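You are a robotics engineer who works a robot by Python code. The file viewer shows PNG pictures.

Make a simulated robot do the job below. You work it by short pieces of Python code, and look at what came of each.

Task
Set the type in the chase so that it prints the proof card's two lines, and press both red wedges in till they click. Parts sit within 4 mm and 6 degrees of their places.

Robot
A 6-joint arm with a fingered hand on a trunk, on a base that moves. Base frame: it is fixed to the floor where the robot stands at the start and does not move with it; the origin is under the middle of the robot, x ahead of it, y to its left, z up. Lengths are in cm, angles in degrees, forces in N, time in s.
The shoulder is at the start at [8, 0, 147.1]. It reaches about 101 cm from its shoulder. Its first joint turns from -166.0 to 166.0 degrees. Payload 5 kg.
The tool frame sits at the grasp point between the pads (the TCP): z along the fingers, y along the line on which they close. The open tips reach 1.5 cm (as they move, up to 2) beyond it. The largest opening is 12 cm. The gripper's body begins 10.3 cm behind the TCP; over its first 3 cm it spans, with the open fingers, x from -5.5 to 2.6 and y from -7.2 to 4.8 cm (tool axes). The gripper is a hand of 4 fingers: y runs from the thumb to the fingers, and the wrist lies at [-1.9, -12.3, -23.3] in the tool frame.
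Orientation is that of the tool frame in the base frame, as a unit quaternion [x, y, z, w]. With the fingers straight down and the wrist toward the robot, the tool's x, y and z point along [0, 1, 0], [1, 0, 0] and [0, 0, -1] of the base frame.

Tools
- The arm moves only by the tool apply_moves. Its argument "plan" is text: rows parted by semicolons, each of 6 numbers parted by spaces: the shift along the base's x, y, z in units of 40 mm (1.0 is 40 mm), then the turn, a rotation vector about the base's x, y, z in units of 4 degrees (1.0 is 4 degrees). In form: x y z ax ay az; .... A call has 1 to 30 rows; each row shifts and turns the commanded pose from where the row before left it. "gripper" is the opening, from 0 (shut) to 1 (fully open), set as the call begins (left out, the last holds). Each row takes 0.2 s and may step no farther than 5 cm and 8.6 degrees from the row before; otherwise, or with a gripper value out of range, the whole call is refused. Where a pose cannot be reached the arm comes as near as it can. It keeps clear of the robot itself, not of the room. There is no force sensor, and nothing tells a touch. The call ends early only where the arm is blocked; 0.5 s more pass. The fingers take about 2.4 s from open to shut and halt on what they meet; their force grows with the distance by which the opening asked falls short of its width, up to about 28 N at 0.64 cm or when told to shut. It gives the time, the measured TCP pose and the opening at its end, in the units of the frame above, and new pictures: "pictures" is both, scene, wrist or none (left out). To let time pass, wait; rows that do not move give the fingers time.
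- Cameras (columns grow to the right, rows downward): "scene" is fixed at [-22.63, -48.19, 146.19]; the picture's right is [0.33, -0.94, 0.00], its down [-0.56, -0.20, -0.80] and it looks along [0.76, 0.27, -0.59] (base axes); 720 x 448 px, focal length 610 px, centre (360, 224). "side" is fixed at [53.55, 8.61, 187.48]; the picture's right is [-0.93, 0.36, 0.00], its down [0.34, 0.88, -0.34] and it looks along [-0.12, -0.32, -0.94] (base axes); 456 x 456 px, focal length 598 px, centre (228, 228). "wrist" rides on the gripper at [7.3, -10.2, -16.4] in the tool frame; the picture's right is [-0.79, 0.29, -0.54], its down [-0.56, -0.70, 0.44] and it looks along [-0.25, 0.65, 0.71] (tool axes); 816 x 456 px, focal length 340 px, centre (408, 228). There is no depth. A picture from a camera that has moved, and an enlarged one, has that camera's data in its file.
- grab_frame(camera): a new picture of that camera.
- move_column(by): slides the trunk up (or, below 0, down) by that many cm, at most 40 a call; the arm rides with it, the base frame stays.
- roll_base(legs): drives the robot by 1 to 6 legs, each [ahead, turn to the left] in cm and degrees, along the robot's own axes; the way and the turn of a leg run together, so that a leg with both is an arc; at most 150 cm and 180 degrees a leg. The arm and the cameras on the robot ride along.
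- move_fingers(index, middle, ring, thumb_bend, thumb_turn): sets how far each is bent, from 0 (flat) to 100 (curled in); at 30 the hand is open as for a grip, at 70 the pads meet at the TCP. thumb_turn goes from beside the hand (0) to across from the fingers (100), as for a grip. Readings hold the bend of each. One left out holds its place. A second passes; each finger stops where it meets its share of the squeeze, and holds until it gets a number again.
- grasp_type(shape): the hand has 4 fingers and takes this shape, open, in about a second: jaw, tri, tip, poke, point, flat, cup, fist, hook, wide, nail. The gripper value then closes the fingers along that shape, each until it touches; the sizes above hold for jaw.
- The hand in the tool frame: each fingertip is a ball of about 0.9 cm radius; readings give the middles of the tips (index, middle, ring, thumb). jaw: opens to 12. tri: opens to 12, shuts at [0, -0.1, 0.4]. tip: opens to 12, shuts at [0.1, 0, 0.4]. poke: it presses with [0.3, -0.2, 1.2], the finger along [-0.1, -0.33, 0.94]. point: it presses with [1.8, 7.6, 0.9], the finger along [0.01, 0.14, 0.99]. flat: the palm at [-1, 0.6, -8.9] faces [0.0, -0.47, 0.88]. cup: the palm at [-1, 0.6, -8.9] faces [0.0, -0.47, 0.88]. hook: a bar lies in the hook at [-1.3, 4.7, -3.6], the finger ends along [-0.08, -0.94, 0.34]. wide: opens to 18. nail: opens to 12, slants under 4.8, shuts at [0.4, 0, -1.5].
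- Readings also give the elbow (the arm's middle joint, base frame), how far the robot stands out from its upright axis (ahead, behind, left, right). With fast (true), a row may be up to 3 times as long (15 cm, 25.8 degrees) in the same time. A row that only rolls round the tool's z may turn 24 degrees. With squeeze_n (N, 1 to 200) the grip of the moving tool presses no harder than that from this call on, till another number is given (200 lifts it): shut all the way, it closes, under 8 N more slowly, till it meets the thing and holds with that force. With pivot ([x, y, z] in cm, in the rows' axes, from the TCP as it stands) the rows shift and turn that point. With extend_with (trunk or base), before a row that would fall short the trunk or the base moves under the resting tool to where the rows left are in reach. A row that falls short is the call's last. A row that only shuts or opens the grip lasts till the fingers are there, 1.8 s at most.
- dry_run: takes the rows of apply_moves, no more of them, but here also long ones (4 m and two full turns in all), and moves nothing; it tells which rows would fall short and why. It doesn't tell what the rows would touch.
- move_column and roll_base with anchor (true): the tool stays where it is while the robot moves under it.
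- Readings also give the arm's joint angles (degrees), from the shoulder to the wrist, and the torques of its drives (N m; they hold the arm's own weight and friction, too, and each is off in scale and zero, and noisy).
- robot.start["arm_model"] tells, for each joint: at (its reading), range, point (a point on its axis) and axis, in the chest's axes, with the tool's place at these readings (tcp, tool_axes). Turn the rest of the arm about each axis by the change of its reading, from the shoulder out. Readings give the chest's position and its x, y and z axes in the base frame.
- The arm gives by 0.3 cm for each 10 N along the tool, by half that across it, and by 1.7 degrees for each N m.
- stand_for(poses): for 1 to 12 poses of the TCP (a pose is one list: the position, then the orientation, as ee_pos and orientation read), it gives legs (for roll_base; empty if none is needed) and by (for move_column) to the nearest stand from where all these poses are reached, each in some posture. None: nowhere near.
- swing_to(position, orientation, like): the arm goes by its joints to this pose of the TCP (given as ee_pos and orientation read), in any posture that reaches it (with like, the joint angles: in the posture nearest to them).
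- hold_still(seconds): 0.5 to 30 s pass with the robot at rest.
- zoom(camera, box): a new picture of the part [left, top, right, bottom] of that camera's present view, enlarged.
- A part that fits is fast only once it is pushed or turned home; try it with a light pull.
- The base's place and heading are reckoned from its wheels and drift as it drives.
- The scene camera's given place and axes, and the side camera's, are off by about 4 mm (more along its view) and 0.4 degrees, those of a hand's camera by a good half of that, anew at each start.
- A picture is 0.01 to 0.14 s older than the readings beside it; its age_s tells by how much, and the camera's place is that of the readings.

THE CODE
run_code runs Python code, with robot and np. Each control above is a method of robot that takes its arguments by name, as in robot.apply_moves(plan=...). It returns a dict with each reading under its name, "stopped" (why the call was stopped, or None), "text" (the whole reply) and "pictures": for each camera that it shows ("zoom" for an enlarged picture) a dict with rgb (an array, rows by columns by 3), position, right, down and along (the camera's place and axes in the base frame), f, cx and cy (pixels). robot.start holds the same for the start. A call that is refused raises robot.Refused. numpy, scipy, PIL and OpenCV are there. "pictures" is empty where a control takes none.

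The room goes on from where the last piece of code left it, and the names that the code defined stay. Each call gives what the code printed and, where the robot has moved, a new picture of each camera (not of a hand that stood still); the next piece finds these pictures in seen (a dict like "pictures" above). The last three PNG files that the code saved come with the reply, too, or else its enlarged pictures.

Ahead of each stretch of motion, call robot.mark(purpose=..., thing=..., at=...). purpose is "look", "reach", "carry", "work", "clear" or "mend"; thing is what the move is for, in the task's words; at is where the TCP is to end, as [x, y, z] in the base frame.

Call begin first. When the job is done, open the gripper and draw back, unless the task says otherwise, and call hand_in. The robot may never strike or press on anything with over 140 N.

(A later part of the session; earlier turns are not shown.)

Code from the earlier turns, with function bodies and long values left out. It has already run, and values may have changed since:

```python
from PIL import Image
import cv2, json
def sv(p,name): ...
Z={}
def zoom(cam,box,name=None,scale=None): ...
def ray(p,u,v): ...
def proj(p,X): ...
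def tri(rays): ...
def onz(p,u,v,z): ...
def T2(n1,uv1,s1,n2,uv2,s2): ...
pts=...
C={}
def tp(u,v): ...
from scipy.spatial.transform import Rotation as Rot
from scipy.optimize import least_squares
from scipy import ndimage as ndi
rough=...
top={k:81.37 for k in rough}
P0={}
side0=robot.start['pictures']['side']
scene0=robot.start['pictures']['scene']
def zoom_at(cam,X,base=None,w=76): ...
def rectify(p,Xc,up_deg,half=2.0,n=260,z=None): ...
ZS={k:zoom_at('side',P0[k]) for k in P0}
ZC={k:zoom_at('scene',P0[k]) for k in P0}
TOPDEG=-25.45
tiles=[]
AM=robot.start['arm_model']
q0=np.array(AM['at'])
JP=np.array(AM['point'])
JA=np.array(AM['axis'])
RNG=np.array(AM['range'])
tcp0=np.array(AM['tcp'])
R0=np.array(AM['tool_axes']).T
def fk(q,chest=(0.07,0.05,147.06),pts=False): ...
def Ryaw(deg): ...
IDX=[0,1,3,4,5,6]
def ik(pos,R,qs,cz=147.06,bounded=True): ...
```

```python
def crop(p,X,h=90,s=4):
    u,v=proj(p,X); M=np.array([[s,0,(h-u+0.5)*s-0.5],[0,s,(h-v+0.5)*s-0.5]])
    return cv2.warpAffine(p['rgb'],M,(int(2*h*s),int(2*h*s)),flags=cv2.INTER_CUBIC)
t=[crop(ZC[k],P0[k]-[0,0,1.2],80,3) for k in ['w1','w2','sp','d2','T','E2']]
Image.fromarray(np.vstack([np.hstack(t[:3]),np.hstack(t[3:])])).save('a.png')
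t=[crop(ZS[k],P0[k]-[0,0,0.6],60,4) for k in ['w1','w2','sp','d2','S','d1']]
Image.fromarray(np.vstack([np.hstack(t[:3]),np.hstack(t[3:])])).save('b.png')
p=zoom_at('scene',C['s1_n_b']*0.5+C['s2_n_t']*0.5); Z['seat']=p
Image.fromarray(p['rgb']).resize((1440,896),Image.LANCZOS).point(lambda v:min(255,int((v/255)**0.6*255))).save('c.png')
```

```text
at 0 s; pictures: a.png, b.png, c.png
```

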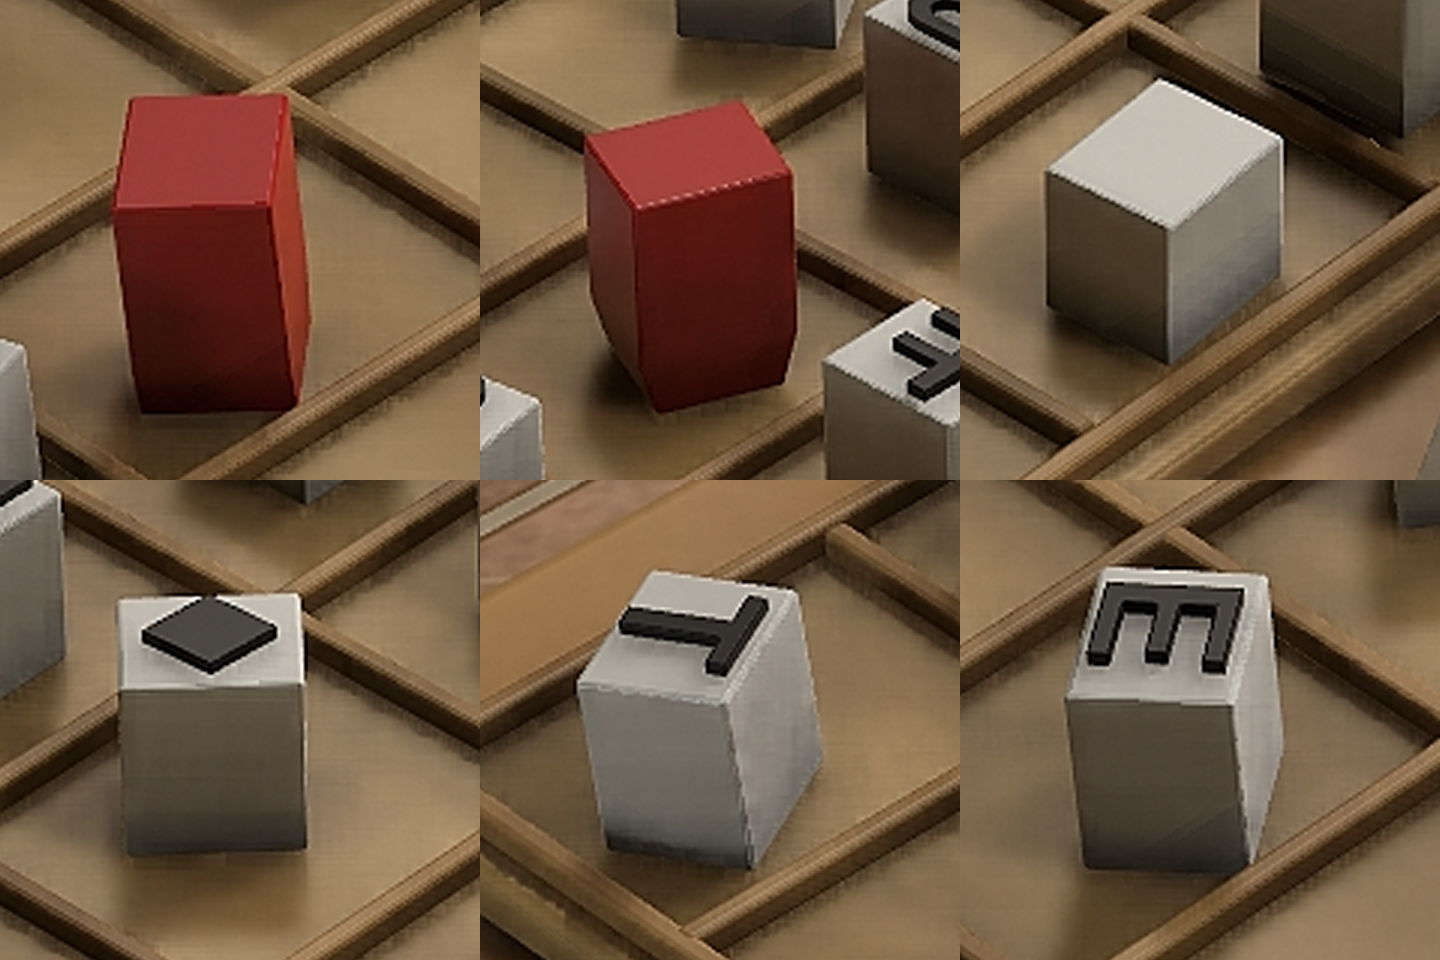

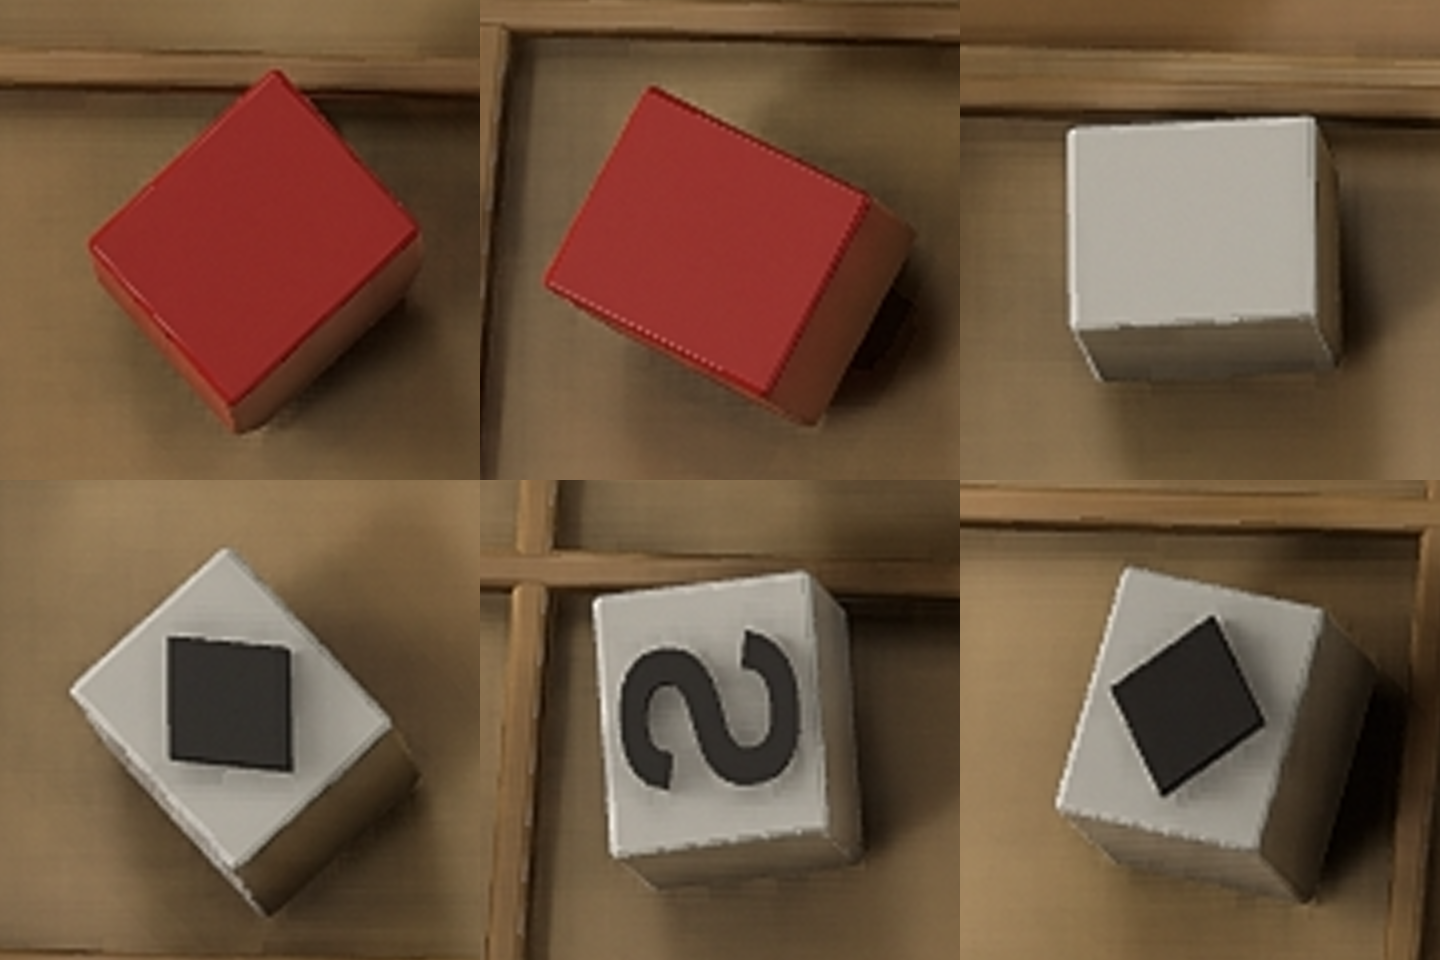

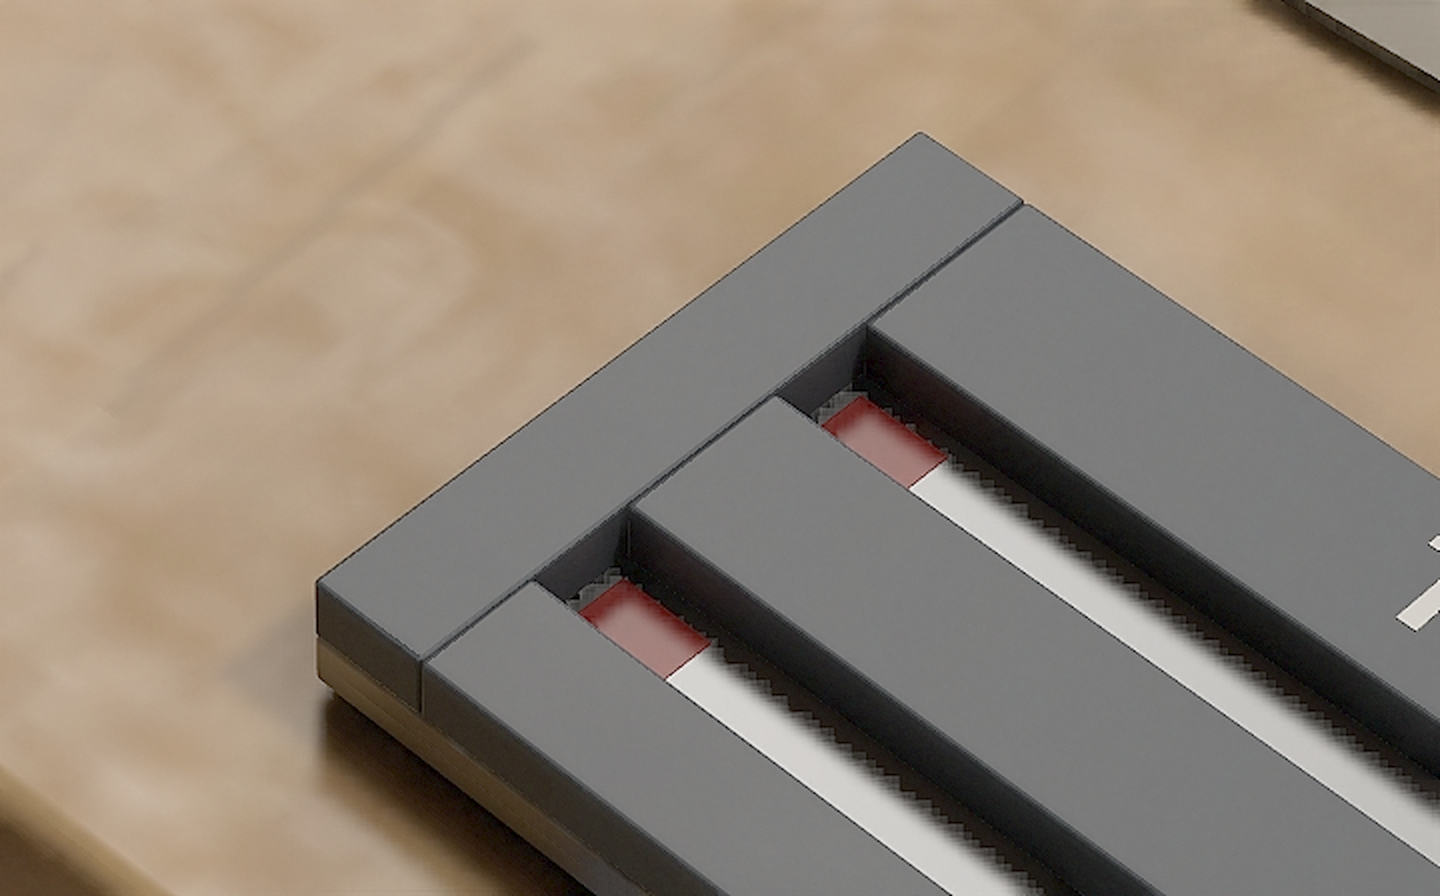

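```python
CORR={'side':np.zeros(6),'scene':np.zeros(6),'wrist':np.zeros(6)}
def ortho(p):
    M=np.stack([p['right'],p['down'],p['along']],1).astype(float); u,s,vt=np.linalg.svd(M); return u@vt
def camR(p,corr=None):
    c=(corr or CORR)[p['cam']]
    if 'R0' not in p: p['R0']=ortho(p)
    R=p['R0']; t=np.array(p['position'],float)
    if 'dpose' in p and corr is not None and ('pose',p['pid']) in corr:
        pass
    return R@Rot.from_rotvec(np.radians(c[3:])).as_matrix(), t+R@c[:3]
def cproj(p,X,corr=None):
    R,t=camR(p,corr); d=(np.asarray(X,float)-t)@R
    return np.stack([p['cx']+p['f']*d[...,0]/d[...,2],p['cy']+p['f']*d[...,1]/d[...,2]],-1)
def cray(p,u,v,corr=None):
    R,t=camR(p,corr); d=R@np.array([(u-p['cx'])/p['f'],(v-p['cy'])/p['f'],1]); return t,d/np.linalg.norm(d)
def conz(p,u,v,z):
    o,d=cray(p,u,v); return o+d*(z-o[2])/d[2]
for k in ZS: ZS[k]['cam']='side'; ZC[k]['cam']='scene'
side0['cam']='side'; scene0['cam']='scene'
_zoom=zoom
def zoom(cam,box,name=None,scale=None):
    p=_zoom(cam,box,name,scale); p['cam']=cam; return p
for k in Z: Z[k]['cam']='side' if k[0] in 'tc' else 'scene'
def fimg(p):
    if 'g' not in p: p['g']=cv2.GaussianBlur(np.sqrt(p['rgb'].astype(np.float32)+4)*16,(0,0),0.7)
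    return p['g']
def edge_meas(p,A,B,rng=4,nseg=2,trim=0.15,thr=2.0):
    """returns list of (s, uv, normal, strength)"""
    g=fimg(p); H,W=g.shape[:2]; out=[]
    a,b=cproj(p,np.array([A,B])); L=np.linalg.norm(b-a)
    if L<8: return out
    t=(b-a)/L; n=np.array([-t[1],t[0]])
    offs=np.arange(-rng-1,rng+1.01,0.25)
    for i in range(nseg):
        s0=trim+(1-2*trim)*i/nseg; s1=trim+(1-2*trim)*(i+1)/nseg
        ss=np.linspace(s0,s1,max(5,int(L*(s1-s0))))
        base=cproj(p,A[None]+ss[:,None]*(B-A)[None])
        if base.min()<rng+2 or base[:,0].max()>W-rng-2 or base[:,1].max()>H-rng-2: continue
        uv=(base[:,None]+offs[None,:,None]*n-0.5).astype(np.float32)
        prof=cv2.remap(g,uv[...,0],uv[...,1],cv2.INTER_LINEAR).mean(0)
        gr=np.linalg.norm(prof[4:]-prof[:-4],axis=1); oo=offs[2:-2]
        j=np.argmax(gr*np.exp(-0.5*(oo/(1.2*rng))**2))
        if j<1 or j>len(gr)-2 or gr[j]<thr: continue
        lo=j;hi=j
        while lo>0 and gr[lo-1]>0.6*gr[j]: lo-=1
        while hi<len(gr)-1 and gr[hi+1]>0.6*gr[j]: hi+=1
        w=gr[lo:hi+1]-0.6*gr[j]+1e-6; o=(oo[lo:hi+1]*w).sum()/w.sum()
        sm=(s0+s1)/2
        out.append((sm,cproj(p,A+sm*(B-A))+o*n,n,gr[j]))
    return out
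SG=np.array([[1,1],[-1,1],[-1,-1],[1,-1]])
def box_corners(x,y,yaw,ztop,w,d,h):
    a=np.radians(yaw); up=np.array([np.cos(a),np.sin(a),0]); rt=np.array([np.sin(a),-np.cos(a),0])
    T=np.array([x,y,ztop])+SG[:,:1]*rt*w/2+SG[:,1:]*up*d/2
    return np.vstack([T,T-[0,0,h]])
def box_edges(Cn,campos,sides=True):
    c=Cn.mean(0); E=[(i,(i+1)%4) for i in range(4)]
    if sides:
        vis=[]
        for i in range(4):
            j=(i+1)%4; m=(Cn[i]+Cn[j]+Cn[i+4]+Cn[j+4])/4; n=(m-c)/np.linalg.norm(m-c); v=campos-m
            vis.append(n@v/np.linalg.norm(v)>0.12)
        for i in range(4):
            if vis[i]: E.append((i+4,(i+1)%4+4))
            if vis[i] or vis[i-1]: E.append((i,i+4))
    return E
hd={'L1':6,'sp':-82,'E1':85,'O1':25,'d1':-8,'G':2,'d2':45,'C':55,'E2':132,'D1':20,'F':2,'M':2,'O2':10,'U':190,'B':2,'w2':-110,'S':12,'w1':-42,'D2':20,'L2':-145,'R':-55,'A':-80,'P':2,'I':-60,'T':-58}
def fit_top(p,x,y,yaw,z,w,d,rngs=(7,4,3,2),free_dims=False):
    v=np.array([x,y,yaw,w,d],float)
    for rg in rngs:
        Cn=box_corners(v[0],v[1],v[2],z,v[3],v[4],2); ms=[]
        for (i,j) in box_edges(Cn,None,False):
            for s,uv,n,g in edge_meas(p,Cn[i],Cn[j],rg,3,0.1): ms.append((i,j,s,uv,n))
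        def f(u):
            Cn=box_corners(u[0],u[1],u[2],z,u[3],u[4],2)
            return np.r_[[(cproj(p,Cn[i]+s*(Cn[j]-Cn[i]))-uv)@n for i,j,s,uv,n in ms],(u[3:]-[w,d])*(1 if free_dims else 300)]
        r=least_squares(f,v,loss='soft_l1',f_scale=0.5); v=r.x
    return v,np.sqrt(np.mean(r.fun**2)),len(ms)
BL={}
for k in P0:
    z=top[k]-(0.05 if k[0]!='w' and k!='sp' else 0)
    v,e,n=fit_top(ZS[k],P0[k][0],P0[k][1],TOPDEG+hd[k],z,1.85,1.54)
    v2,e2,n=fit_top(ZS[k],v[0],v[1],v[2],z,1.85,1.54,(2,2),True)
    BL[k]=np.array([v2[0],v2[1],v2[2],z]); print(k,v2.round(3),round(v2[2]-TOPDEG,1),round(e,2),round(e2,2),n)
def crect(p,Xc,up_deg,half=2.0,n=260):
    a=np.radians(up_deg); up=np.array([np.cos(a),np.sin(a),0]); rt=np.array([np.sin(a),-np.cos(a),0])
    s=(np.arange(n)+0.5)/n*2*half-half
    G=np.asarray(Xc)[None,None]+s[None,:,None]*rt-s[:,None,None]*up
    uv=cproj(p,G).astype(np.float32)-0.5
    return cv2.remap(p['rgb'],uv[...,0],uv[...,1],cv2.INTER_CUBIC)
tiles=[]
for k in P0:
    b=BL[k]; t=crect(ZS[k],[b[0],b[1],b[3]],b[2],1.3).copy(); cv2.putText(t,k,(3,20),0,0.7,(255,255,0),2)
    cv2.rectangle(t,(int(130-92.5),130-77),(int(130+92.5),130+77),(0,255,0),1); tiles.append(t)
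Image.fromarray(np.vstack([np.hstack(tiles[i*5:i*5+5]) for i in range(5)])).save('rect.png')
```

```text
L1 [ 60.327 -21.222 -17.811   1.868   1.581] 7.6 0.4 0.39 12
sp [  56.192  -20.401 -108.156    1.88     1.574] -82.7 0.49 0.09 12
E1 [ 52.295 -17.438  60.154   1.876   1.418] 85.6 1.31 0.04 12
O1 [ 47.413 -15.546   1.544   1.864   1.495] 27.0 0.65 0.58 12
d1 [ 66.715 -19.386 -33.044   1.869   1.569] -7.6 0.38 0.04 12
G [ 63.16  -17.583 -21.818   1.866   1.581] 3.6 0.48 0.11 12
d2 [ 58.562 -15.098  22.658   1.873   1.642] 48.1 1.09 0.43 12
C [ 49.461 -11.059  29.932   1.872   1.581] 55.4 0.52 0.07 12
E2 [ 43.967 -10.424 105.685   1.889   1.573] 131.1 0.55 0.04 12
D1 [ 69.153 -16.209  -4.581   1.86    1.567] 20.9 0.34 0.13 12
F [ 64.831 -13.529 -22.15    1.87    1.578] 3.3 0.48 0.06 12
M [ 59.937 -11.806 -22.208   1.85    1.583] 3.2 0.66 0.1 9
O2 [ 55.685 -10.142 -14.388   1.866   1.583] 11.1 0.52 0.1 12
U [ 45.086  -4.898 167.5     1.856   1.529] 192.9 0.16 0.07 12
B [ 71.227 -11.432 -21.409   1.851   1.459] 4.0 0.9 0.28 12
w2 [  66.777   -9.945 -136.707    1.818    1.551] -111.3 0.45 0.28 12
S [ 62.219  -8.756 -13.904   1.863   1.584] 11.5 0.52 0.05 12
w1 [ 51.383  -4.023 -68.058   1.868   1.543] -42.6 0.22 0.08 12
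D2 [47.984 -2.412 -5.211  1.863  1.6  ] 20.2 0.69 0.09 12
L2 [  73.726   -7.994 -169.167    1.867    1.567] -143.7 0.38 0.07 12
R [ 67.31   -5.923 -79.535   1.871   1.561] -54.1 0.36 0.13 12
A [  63.202   -2.483 -101.951    1.883    1.565] -76.5 0.5 0.16 12
P [ 58.452  -1.418 -21.457   1.864   1.59 ] 4.0 0.66 0.41 12
I [ 53.409   1.129 -88.072   1.898   1.571] -62.6 0.67 0.04 12
T [ 48.171   2.435 -82.48    1.99    1.571] -57.0 1.49 0.08 12
at 0 s; pictures: rect.png
```

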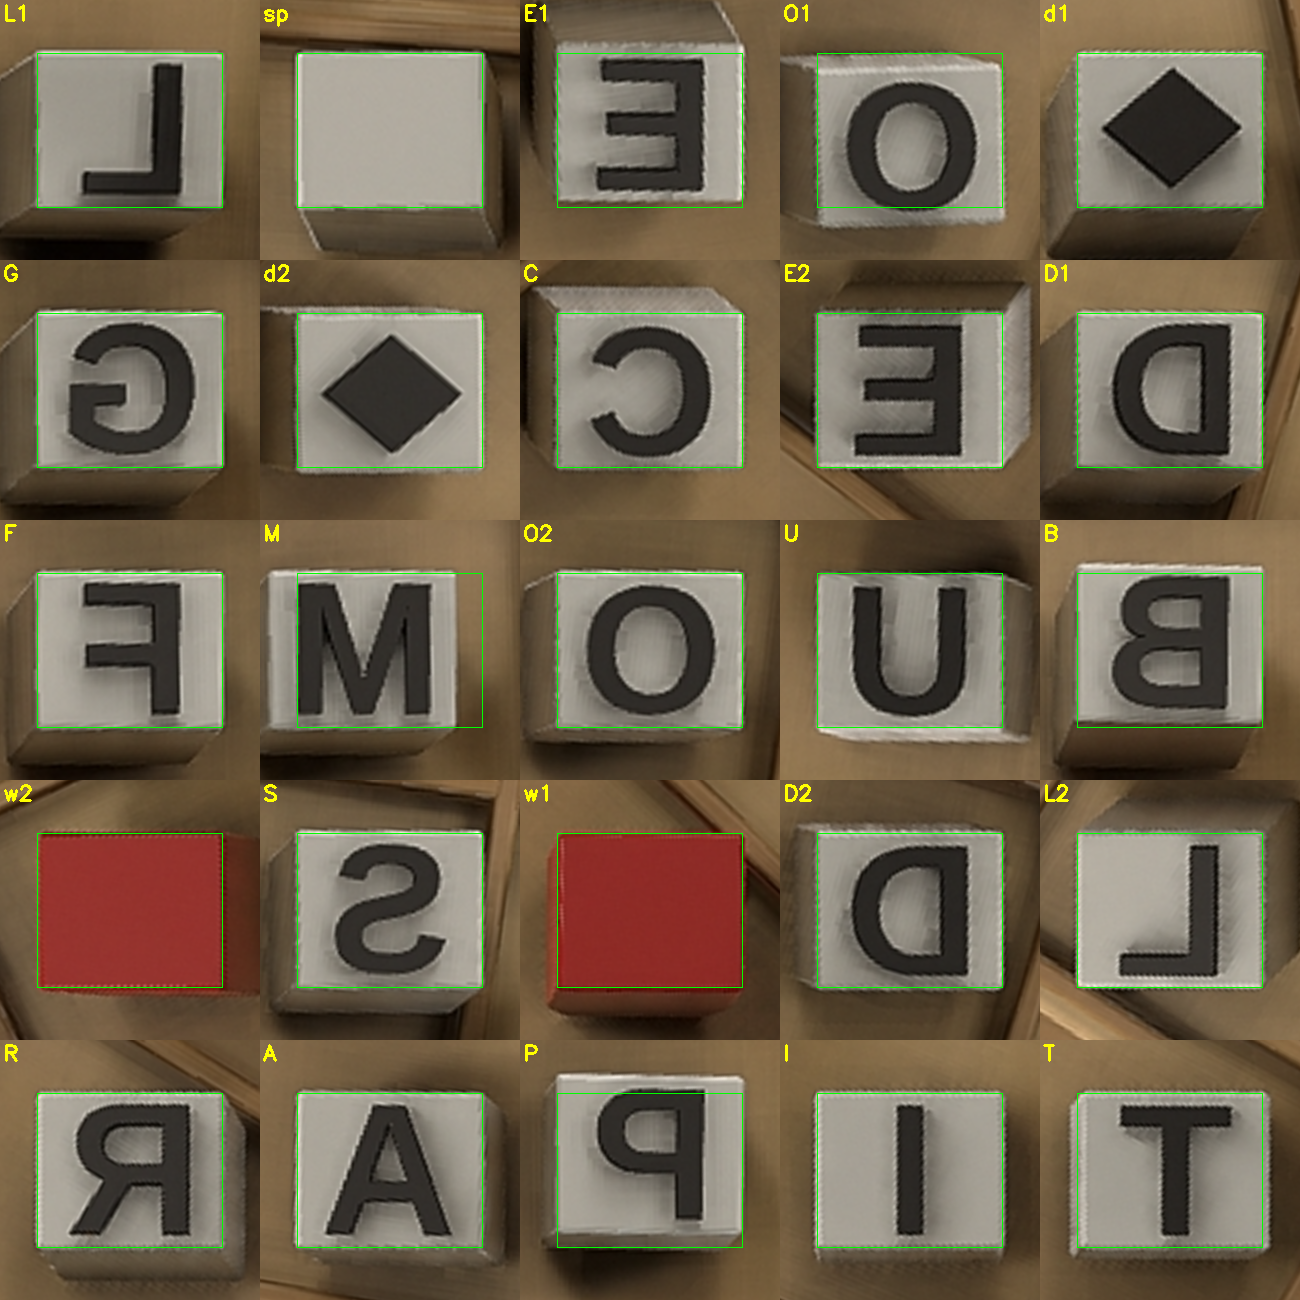

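```python
def edge_meas(p,A,B,rng=4,nseg=2,trim=0.15,thr=2.0,inside=None,pol=0,nodark=False):
    g=fimg(p); H,W=g.shape[:2]; out=[]
    a,b=cproj(p,np.array([A,B])); L=np.linalg.norm(b-a)
    if L<8: return out
    t=(b-a)/L; n=np.array([-t[1],t[0]])
    if inside is not None and (cproj(p,inside)-a)@n>0: n=-n     # n points outward
    offs=np.arange(-rng-1,rng+1.01,0.25)
    for i in range(nseg):
        s0=trim+(1-2*trim)*i/nseg; s1=trim+(1-2*trim)*(i+1)/nseg
        ss=np.linspace(s0,s1,max(5,int(L*(s1-s0))))
        base=cproj(p,A[None]+ss[:,None]*(B-A)[None])
        if base.min()<rng+2 or base[:,0].max()>W-rng-2 or base[:,1].max()>H-rng-2: continue
        uv=(base[:,None]+offs[None,:,None]*n-0.5).astype(np.float32)
        prof=cv2.remap(g,uv[...,0],uv[...,1],cv2.INTER_LINEAR).mean(0)
        df=prof[4:]-prof[:-4]
        gr=np.linalg.norm(df,axis=1); oo=offs[2:-2]
        if pol: gr=gr*(np.sign(df.sum(1))==pol)
        j=np.argmax(gr*np.exp(-0.5*(oo/(1.2*rng))**2))
        if j<1 or j>len(gr)-2 or gr[j]<thr: continue
        lo=j;hi=j
        while lo>0 and gr[lo-1]>0.6*gr[j]: lo-=1
        while hi<len(gr)-1 and gr[hi+1]>0.6*gr[j]: hi+=1
        w=gr[lo:hi+1]-0.6*gr[j]+1e-6; o=(oo[lo:hi+1]*w).sum()/w.sum()
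        sm=(s0+s1)/2
        out.append((sm,cproj(p,A+sm*(B-A))+o*n,n,gr[j]))
    return out
def shift(k,r,u):
    a=np.radians(BL[k][2]); BL[k][:2]+=r*np.array([np.sin(a),-np.cos(a)])+u*np.array([np.cos(a),np.sin(a)])
shift('E1',0,0.07); shift('O1',0,-0.17); BL['O1'][2]-=2.5; shift('M',-0.29,0); shift('B',0,0.06); shift('P',0,0.15); shift('d2',0,-0.03); shift('U',0,-0.02)
# chase model: origin = centre, a = TOP direction, b = along line toward far end (reader's right)
def chase_pts(c):
    x,y,yaw,z,Lo,Wt,Wb,Li,cw,pitch=c
    a=np.radians(yaw); up=np.array([np.cos(a),np.sin(a),0]); rt=np.array([np.sin(a),-np.cos(a),0]); o=np.array([x,y,z])
    P=lambda r,u:o+r*rt+u*up
    E=[(P(-Lo/2,Wt),P(Lo/2,Wt)),(P(-Lo/2,-Wb),P(Lo/2,-Wb)),(P(-Lo/2,Wt),P(-Lo/2,-Wb)),(P(Lo/2,Wt),P(Lo/2,-Wb))]
    for s in (1,-1):
        u=s*pitch/2
        E+=[(P(-Li/2,u+cw/2),P(Li/2,u+cw/2)),(P(-Li/2,u-cw/2),P(Li/2,u-cw/2)),(P(-Li/2,u+cw/2),P(-Li/2,u-cw/2)),(P(Li/2,u+cw/2),P(Li/2,u-cw/2))]
    return E
cc=np.mean([C[k] for k in C if k[0]=='s'],0)
CH=np.array([cc[0],cc[1],-25.45,80.52,22.67,6.4,4.67,19.0,1.68,4.37])
chpics=[Z['c_near'],Z['c_far'],Z['seat']]
for X in [cc,C['s1_f_b']*0.5+C['s2_f_t']*0.5]: chpics.append(zoom_at('scene',X))
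chpics.append(zoom_at('side',cc))
def draw(p,segs,s=2,col=(0,255,0),gam=1.0):
    im=cv2.resize(p['rgb'],None,fx=s,fy=s,interpolation=cv2.INTER_CUBIC)
    if gam!=1: im=((im/255.)**gam*255).astype(np.uint8)
    for A,B in segs:
        a,b=cproj(p,np.array([A,B]))*s-0.5
        cv2.line(im,tuple((a*16).astype(int).tolist()),tuple((b*16).astype(int).tolist()),col,1,cv2.LINE_AA,4)
    return im
# first: relative camera fit from hand-picked points
pairs=[(Z[n],np.array(a)/3,Z['s_chase'],np.array(b)/2) for k,(n,a,b) in pts.items()]
def glyph_c(p,X,yaw,half=1.0):
    t=crect(p,X,yaw,half,100).astype(float); g=t.mean(2)
    m=(g<0.45*np.percentile(g,75))&(np.ptp(t,axis=2)<14)
    lab,n=ndi.label(m); sc=[(lab[25:75,25:75]==i).sum() for i in range(1,n+1)]
    m=lab==(1+np.argmax(sc)); cy,cx=ndi.center_of_mass(m)
    a=np.radians(yaw); up=np.array([np.cos(a),np.sin(a),0]); rt=np.array([np.sin(a),-np.cos(a),0])
    return cproj(p,X+((cx+.5)/100*2*half-half)*rt-((cy+.5)/100*2*half-half)*up),m.sum()
for nm,a,b in [('T',(1238,775),(296,452)),('O1',(1047,122),(828,599)),('dia',(199,234),(1171,260)),('dia2',(602,270),(957,374)),('blank',(621,84),(1091,466)),('red',(1050,600),(533,419)),('red',(290,599),(902,192)),('x1',(1136,207),(716,663))]:
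    i=int(a[0]//456)+3*int(a[1]//456); pairs.append((Z['t%d'%i],np.array(a)%456,Z['s_tray'],np.array(b)/2))
SIG=np.array([0.3,0.3,0.5,0.3,0.3,0.3])
def f(v):
    corr={'side':v[:6],'scene':v[6:]}; r=[];Xs=[]
    for p1,a,p2,b in pairs:
        X,e=tri([cray(p1,*a,corr),cray(p2,*b,corr)]); Xs.append(X); r+=list(cproj(p1,X,corr)-a)+list(cproj(p2,X,corr)-b)
    Xs=np.array(Xs)
    return np.r_[r,v/np.r_[SIG,SIG],(Xs[:12,2]-Xs[:12,2].mean())/0.05,(Xs[14:18,2]-Xs[14:18,2].mean())/0.05]
r=least_squares(f,np.zeros(12)); print(r.x.round(2),np.sqrt(np.mean(r.fun**2)))
old={k:cproj(ZS[k],BL[k][[0,1,3]]) for k in BL}
CORR['side']=r.x[:6].copy(); CORR['scene']=r.x[6:].copy()
Xs=np.array([tri([cray(p1,*a),cray(p2,*b)])[0] for p1,a,p2,b in pairs]); print(Xs.round(2))
```

```text
[-0.02  0.17  0.53 -0.2   0.01  0.07  0.06 -0.15 -0.58 -0.21  0.03 -0.06] 0.4582141185857033
[[ 43.51 -31.57  79.69]
 [ 33.49 -26.8   79.74]
 [ 33.71 -52.21  79.67]
 [ 23.66 -47.44  79.66]
 [ 39.9  -31.92  79.73]
 [ 38.39 -31.18  79.62]
 [ 35.95 -30.02  79.69]
 [ 34.44 -29.32  79.64]
 [ 31.72 -49.23  79.69]
 [ 30.14 -48.46  79.61]
 [ 27.77 -47.31  79.71]
 [ 26.19 -46.57  79.67]
 [ 38.96 -33.33  78.75]
 [ 34.98 -31.42  78.74]
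 [ 48.31   2.66  80.74]
 [ 47.39 -15.27  80.77]
 [ 66.86 -19.12  80.77]
 [ 58.67 -14.81  80.8 ]
 [ 56.33 -20.1   80.29]
 [ 51.6   -3.76  81.3 ]
 [ 66.88  -9.68  81.3 ]
 [ 45.71 -12.31  78.82]]
at 0 s; pictures: 066_zoom.png, 067_zoom.png, 068_zoom.png
```

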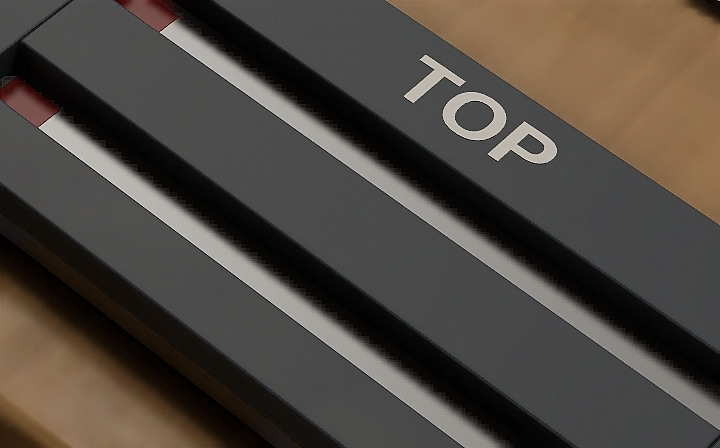

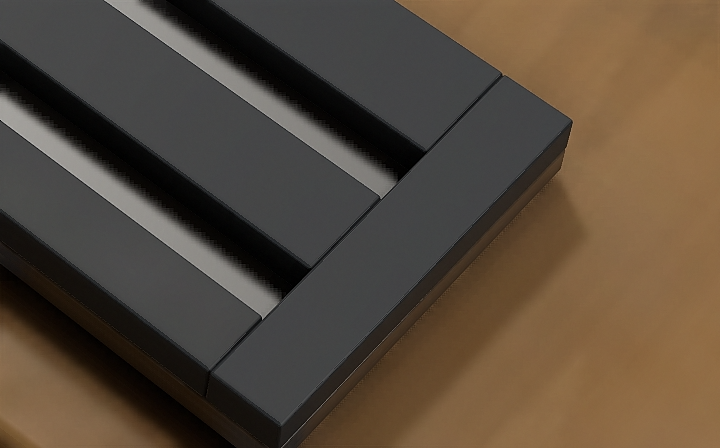

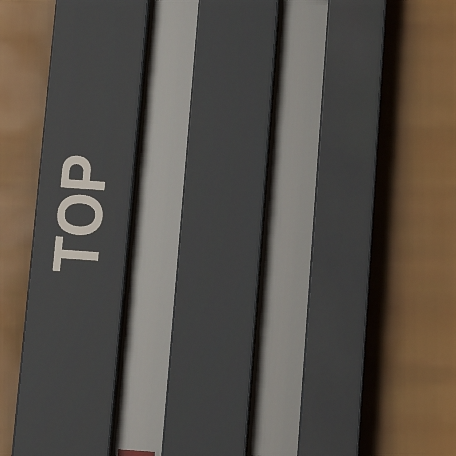

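```python
names=list(BL)
for k in BL:
    z=BL[k][3]-0.57; X=conz(ZS[k],*old[k],z); BL[k]=np.array([X[0],X[1],BL[k][2],z])
cc=Xs[4:12].mean(0); CH=np.array([cc[0],cc[1],-25.45,79.68,22.85,6.45,4.68,19.14,1.68,4.39])
DIM=np.array([78.3,1.88,1.58,2.45,2.0,3.0,1.86,1.56])  # floor z, w, d, h, h blank, h wedge, w wedge, d wedge
def dims(k,D):
    if k=='sp': return D[1],D[2],D[4]
    if k[0]=='w': return D[6],D[7],D[5]
    return D[1],D[2],D[3]
def bc(k,b,D):
    w,d,h=dims(k,D); return box_corners(b[0],b[1],b[2],D[0]+h,w,d,h)
def meas_block(p,k,Cn,rg):
    ms=[]; ct=Cn[:4].mean(0)
    for (i,j) in box_edges(Cn,camR(p)[1],sides=(k[0]!='w')):
        if i<4 and j<4: em=edge_meas(p,Cn[i],Cn[j],rg,2,0.1,inside=ct,pol=(-1 if k[0]!='w' else 0))
        else: em=edge_meas(p,Cn[i],Cn[j],rg,1,0.2)
        for s,uv,n,g in em: ms.append((i,j,s,uv[0],uv[1],n[0],n[1],min(1,g/8)))
    return np.array(ms).reshape(-1,8)
def res_block(p,Cn,m,corr):
    i=m[:,0].astype(int);j=m[:,1].astype(int); X=Cn[i]+m[:,2:3]*(Cn[j]-Cn[i])
    return ((cproj(p,X,corr)-m[:,3:5])*m[:,5:7]).sum(1)*m[:,7]
def meas_chase(p,c,rg):
    ms=[]
    for i,(A,B) in enumerate(chase_pts(c)):
        L=np.linalg.norm(B-A)
        for s,uv,n,g in edge_meas(p,A,B,rg,max(1,int(L/1.5)),0.03 if L>5 else 0.2): ms.append((i,0,s,uv[0],uv[1],n[0],n[1],min(1,g/8)))
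    return np.array(ms).reshape(-1,8)
def res_chase(p,c,m,corr):
    E=np.array(chase_pts(c)); i=m[:,0].astype(int); X=E[i,0]+m[:,2:3]*(E[i,1]-E[i,0])
    return ((cproj(p,X,corr)-m[:,3:5])*m[:,5:7]).sum(1)*m[:,7]
for it,rg in enumerate([4,3,2]):
    MB=[(k,p,meas_block(p,k,bc(k,BL[k],DIM),rg)) for k in names for p in (ZS[k],ZC[k])]
    MC=[(p,meas_chase(p,CH,rg)) for p in chpics]
    def f(v):
        corr={'side':v[:6],'scene':v[6:12]}; D=v[12:20]; c=v[20:30]; B=dict(zip(names,v[30:].reshape(-1,3)))
        r=[res_block(p,bc(k,B[k],D),m,corr) for k,p,m in MB]+[res_chase(p,c,m,corr) for p,m in MC]
        return np.r_[np.concatenate(r),v[:12]/np.r_[SIG,SIG]*0.4]
    v0=np.r_[CORR['side'],CORR['scene'],DIM,CH,np.array([BL[k][:3] for k in names]).ravel()]
    r=least_squares(f,v0,loss='cauchy',f_scale=0.6,max_nfev=12,x_scale='jac'); v=r.x
    CORR['side']=v[:6];CORR['scene']=v[6:12];DIM=v[12:20];CH=v[20:30]
    for k,b in zip(names,v[30:].reshape(-1,3)): BL[k]=np.r_[b,DIM[0]+dims(k,DIM)[2]]
    print(v[:12].round(2),DIM.round(3),CH.round(3),np.median(np.abs(r.fun)).round(3))
def segs_block(p,k):
    Cn=bc(k,BL[k],DIM); return [(Cn[i],Cn[j]) for i,j in box_edges(Cn,camR(p)[1])]
def tile(p,segs,X,h=55,s=2.4):
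    im=draw(p,segs,s); u,v=cproj(p,X)*s; n=int(h*s)
    im=cv2.copyMakeBorder(im,n,n,n,n,0); return im[int(v):int(v)+2*n,int(u):int(u)+2*n]
t=[tile(ZS[k],segs_block(ZS[k],k),BL[k][[0,1,3]]-[0,0,.8]) for k in names]
Image.fromarray(np.vstack([np.hstack(t[i*5:i*5+5]) for i in range(5)])).save('a.png')
t=[tile(ZC[k],segs_block(ZC[k],k),BL[k][[0,1,3]]-[0,0,1.2],66,2) for k in names]
Image.fromarray(np.vstack([np.hstack(t[i*5:i*5+5]) for i in range(5)])).save('b.png')
Image.fromarray(np.hstack([draw(Z['c_near'],chase_pts(CH),2,gam=.6),draw(Z['c_far'],chase_pts(CH),2,gam=.6)])).save('c.png')
```

```text
[-0.02  0.17  0.53 -0.2   0.01  0.07  0.06 -0.15 -0.58 -0.21  0.03 -0.06] [78.3   1.88  1.58  2.45  2.    3.    1.86  1.56] [ 33.061 -39.252 -25.45   79.68   22.85    6.45    4.68   19.14    1.68
   4.39 ] 0.76
[-0.02  0.17  0.53 -0.2   0.01  0.07  0.06 -0.15 -0.58 -0.21  0.03 -0.06] [78.3   1.88  1.58  2.45  2.    3.    1.86  1.56] [ 33.061 -39.252 -25.45   79.68   22.85    6.45    4.68   19.14    1.68
   4.39 ] 0.664
[-0.02  0.17  0.53 -0.2   0.01  0.07  0.06 -0.15 -0.58 -0.21  0.03 -0.06] [78.3   1.88  1.58  2.45  2.    3.    1.86  1.56] [ 33.061 -39.252 -25.45   79.68   22.85    6.45    4.68   19.14    1.68
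   4.39 ] 0.475
at 0 s; pictures: a.png, b.png, c.png
```

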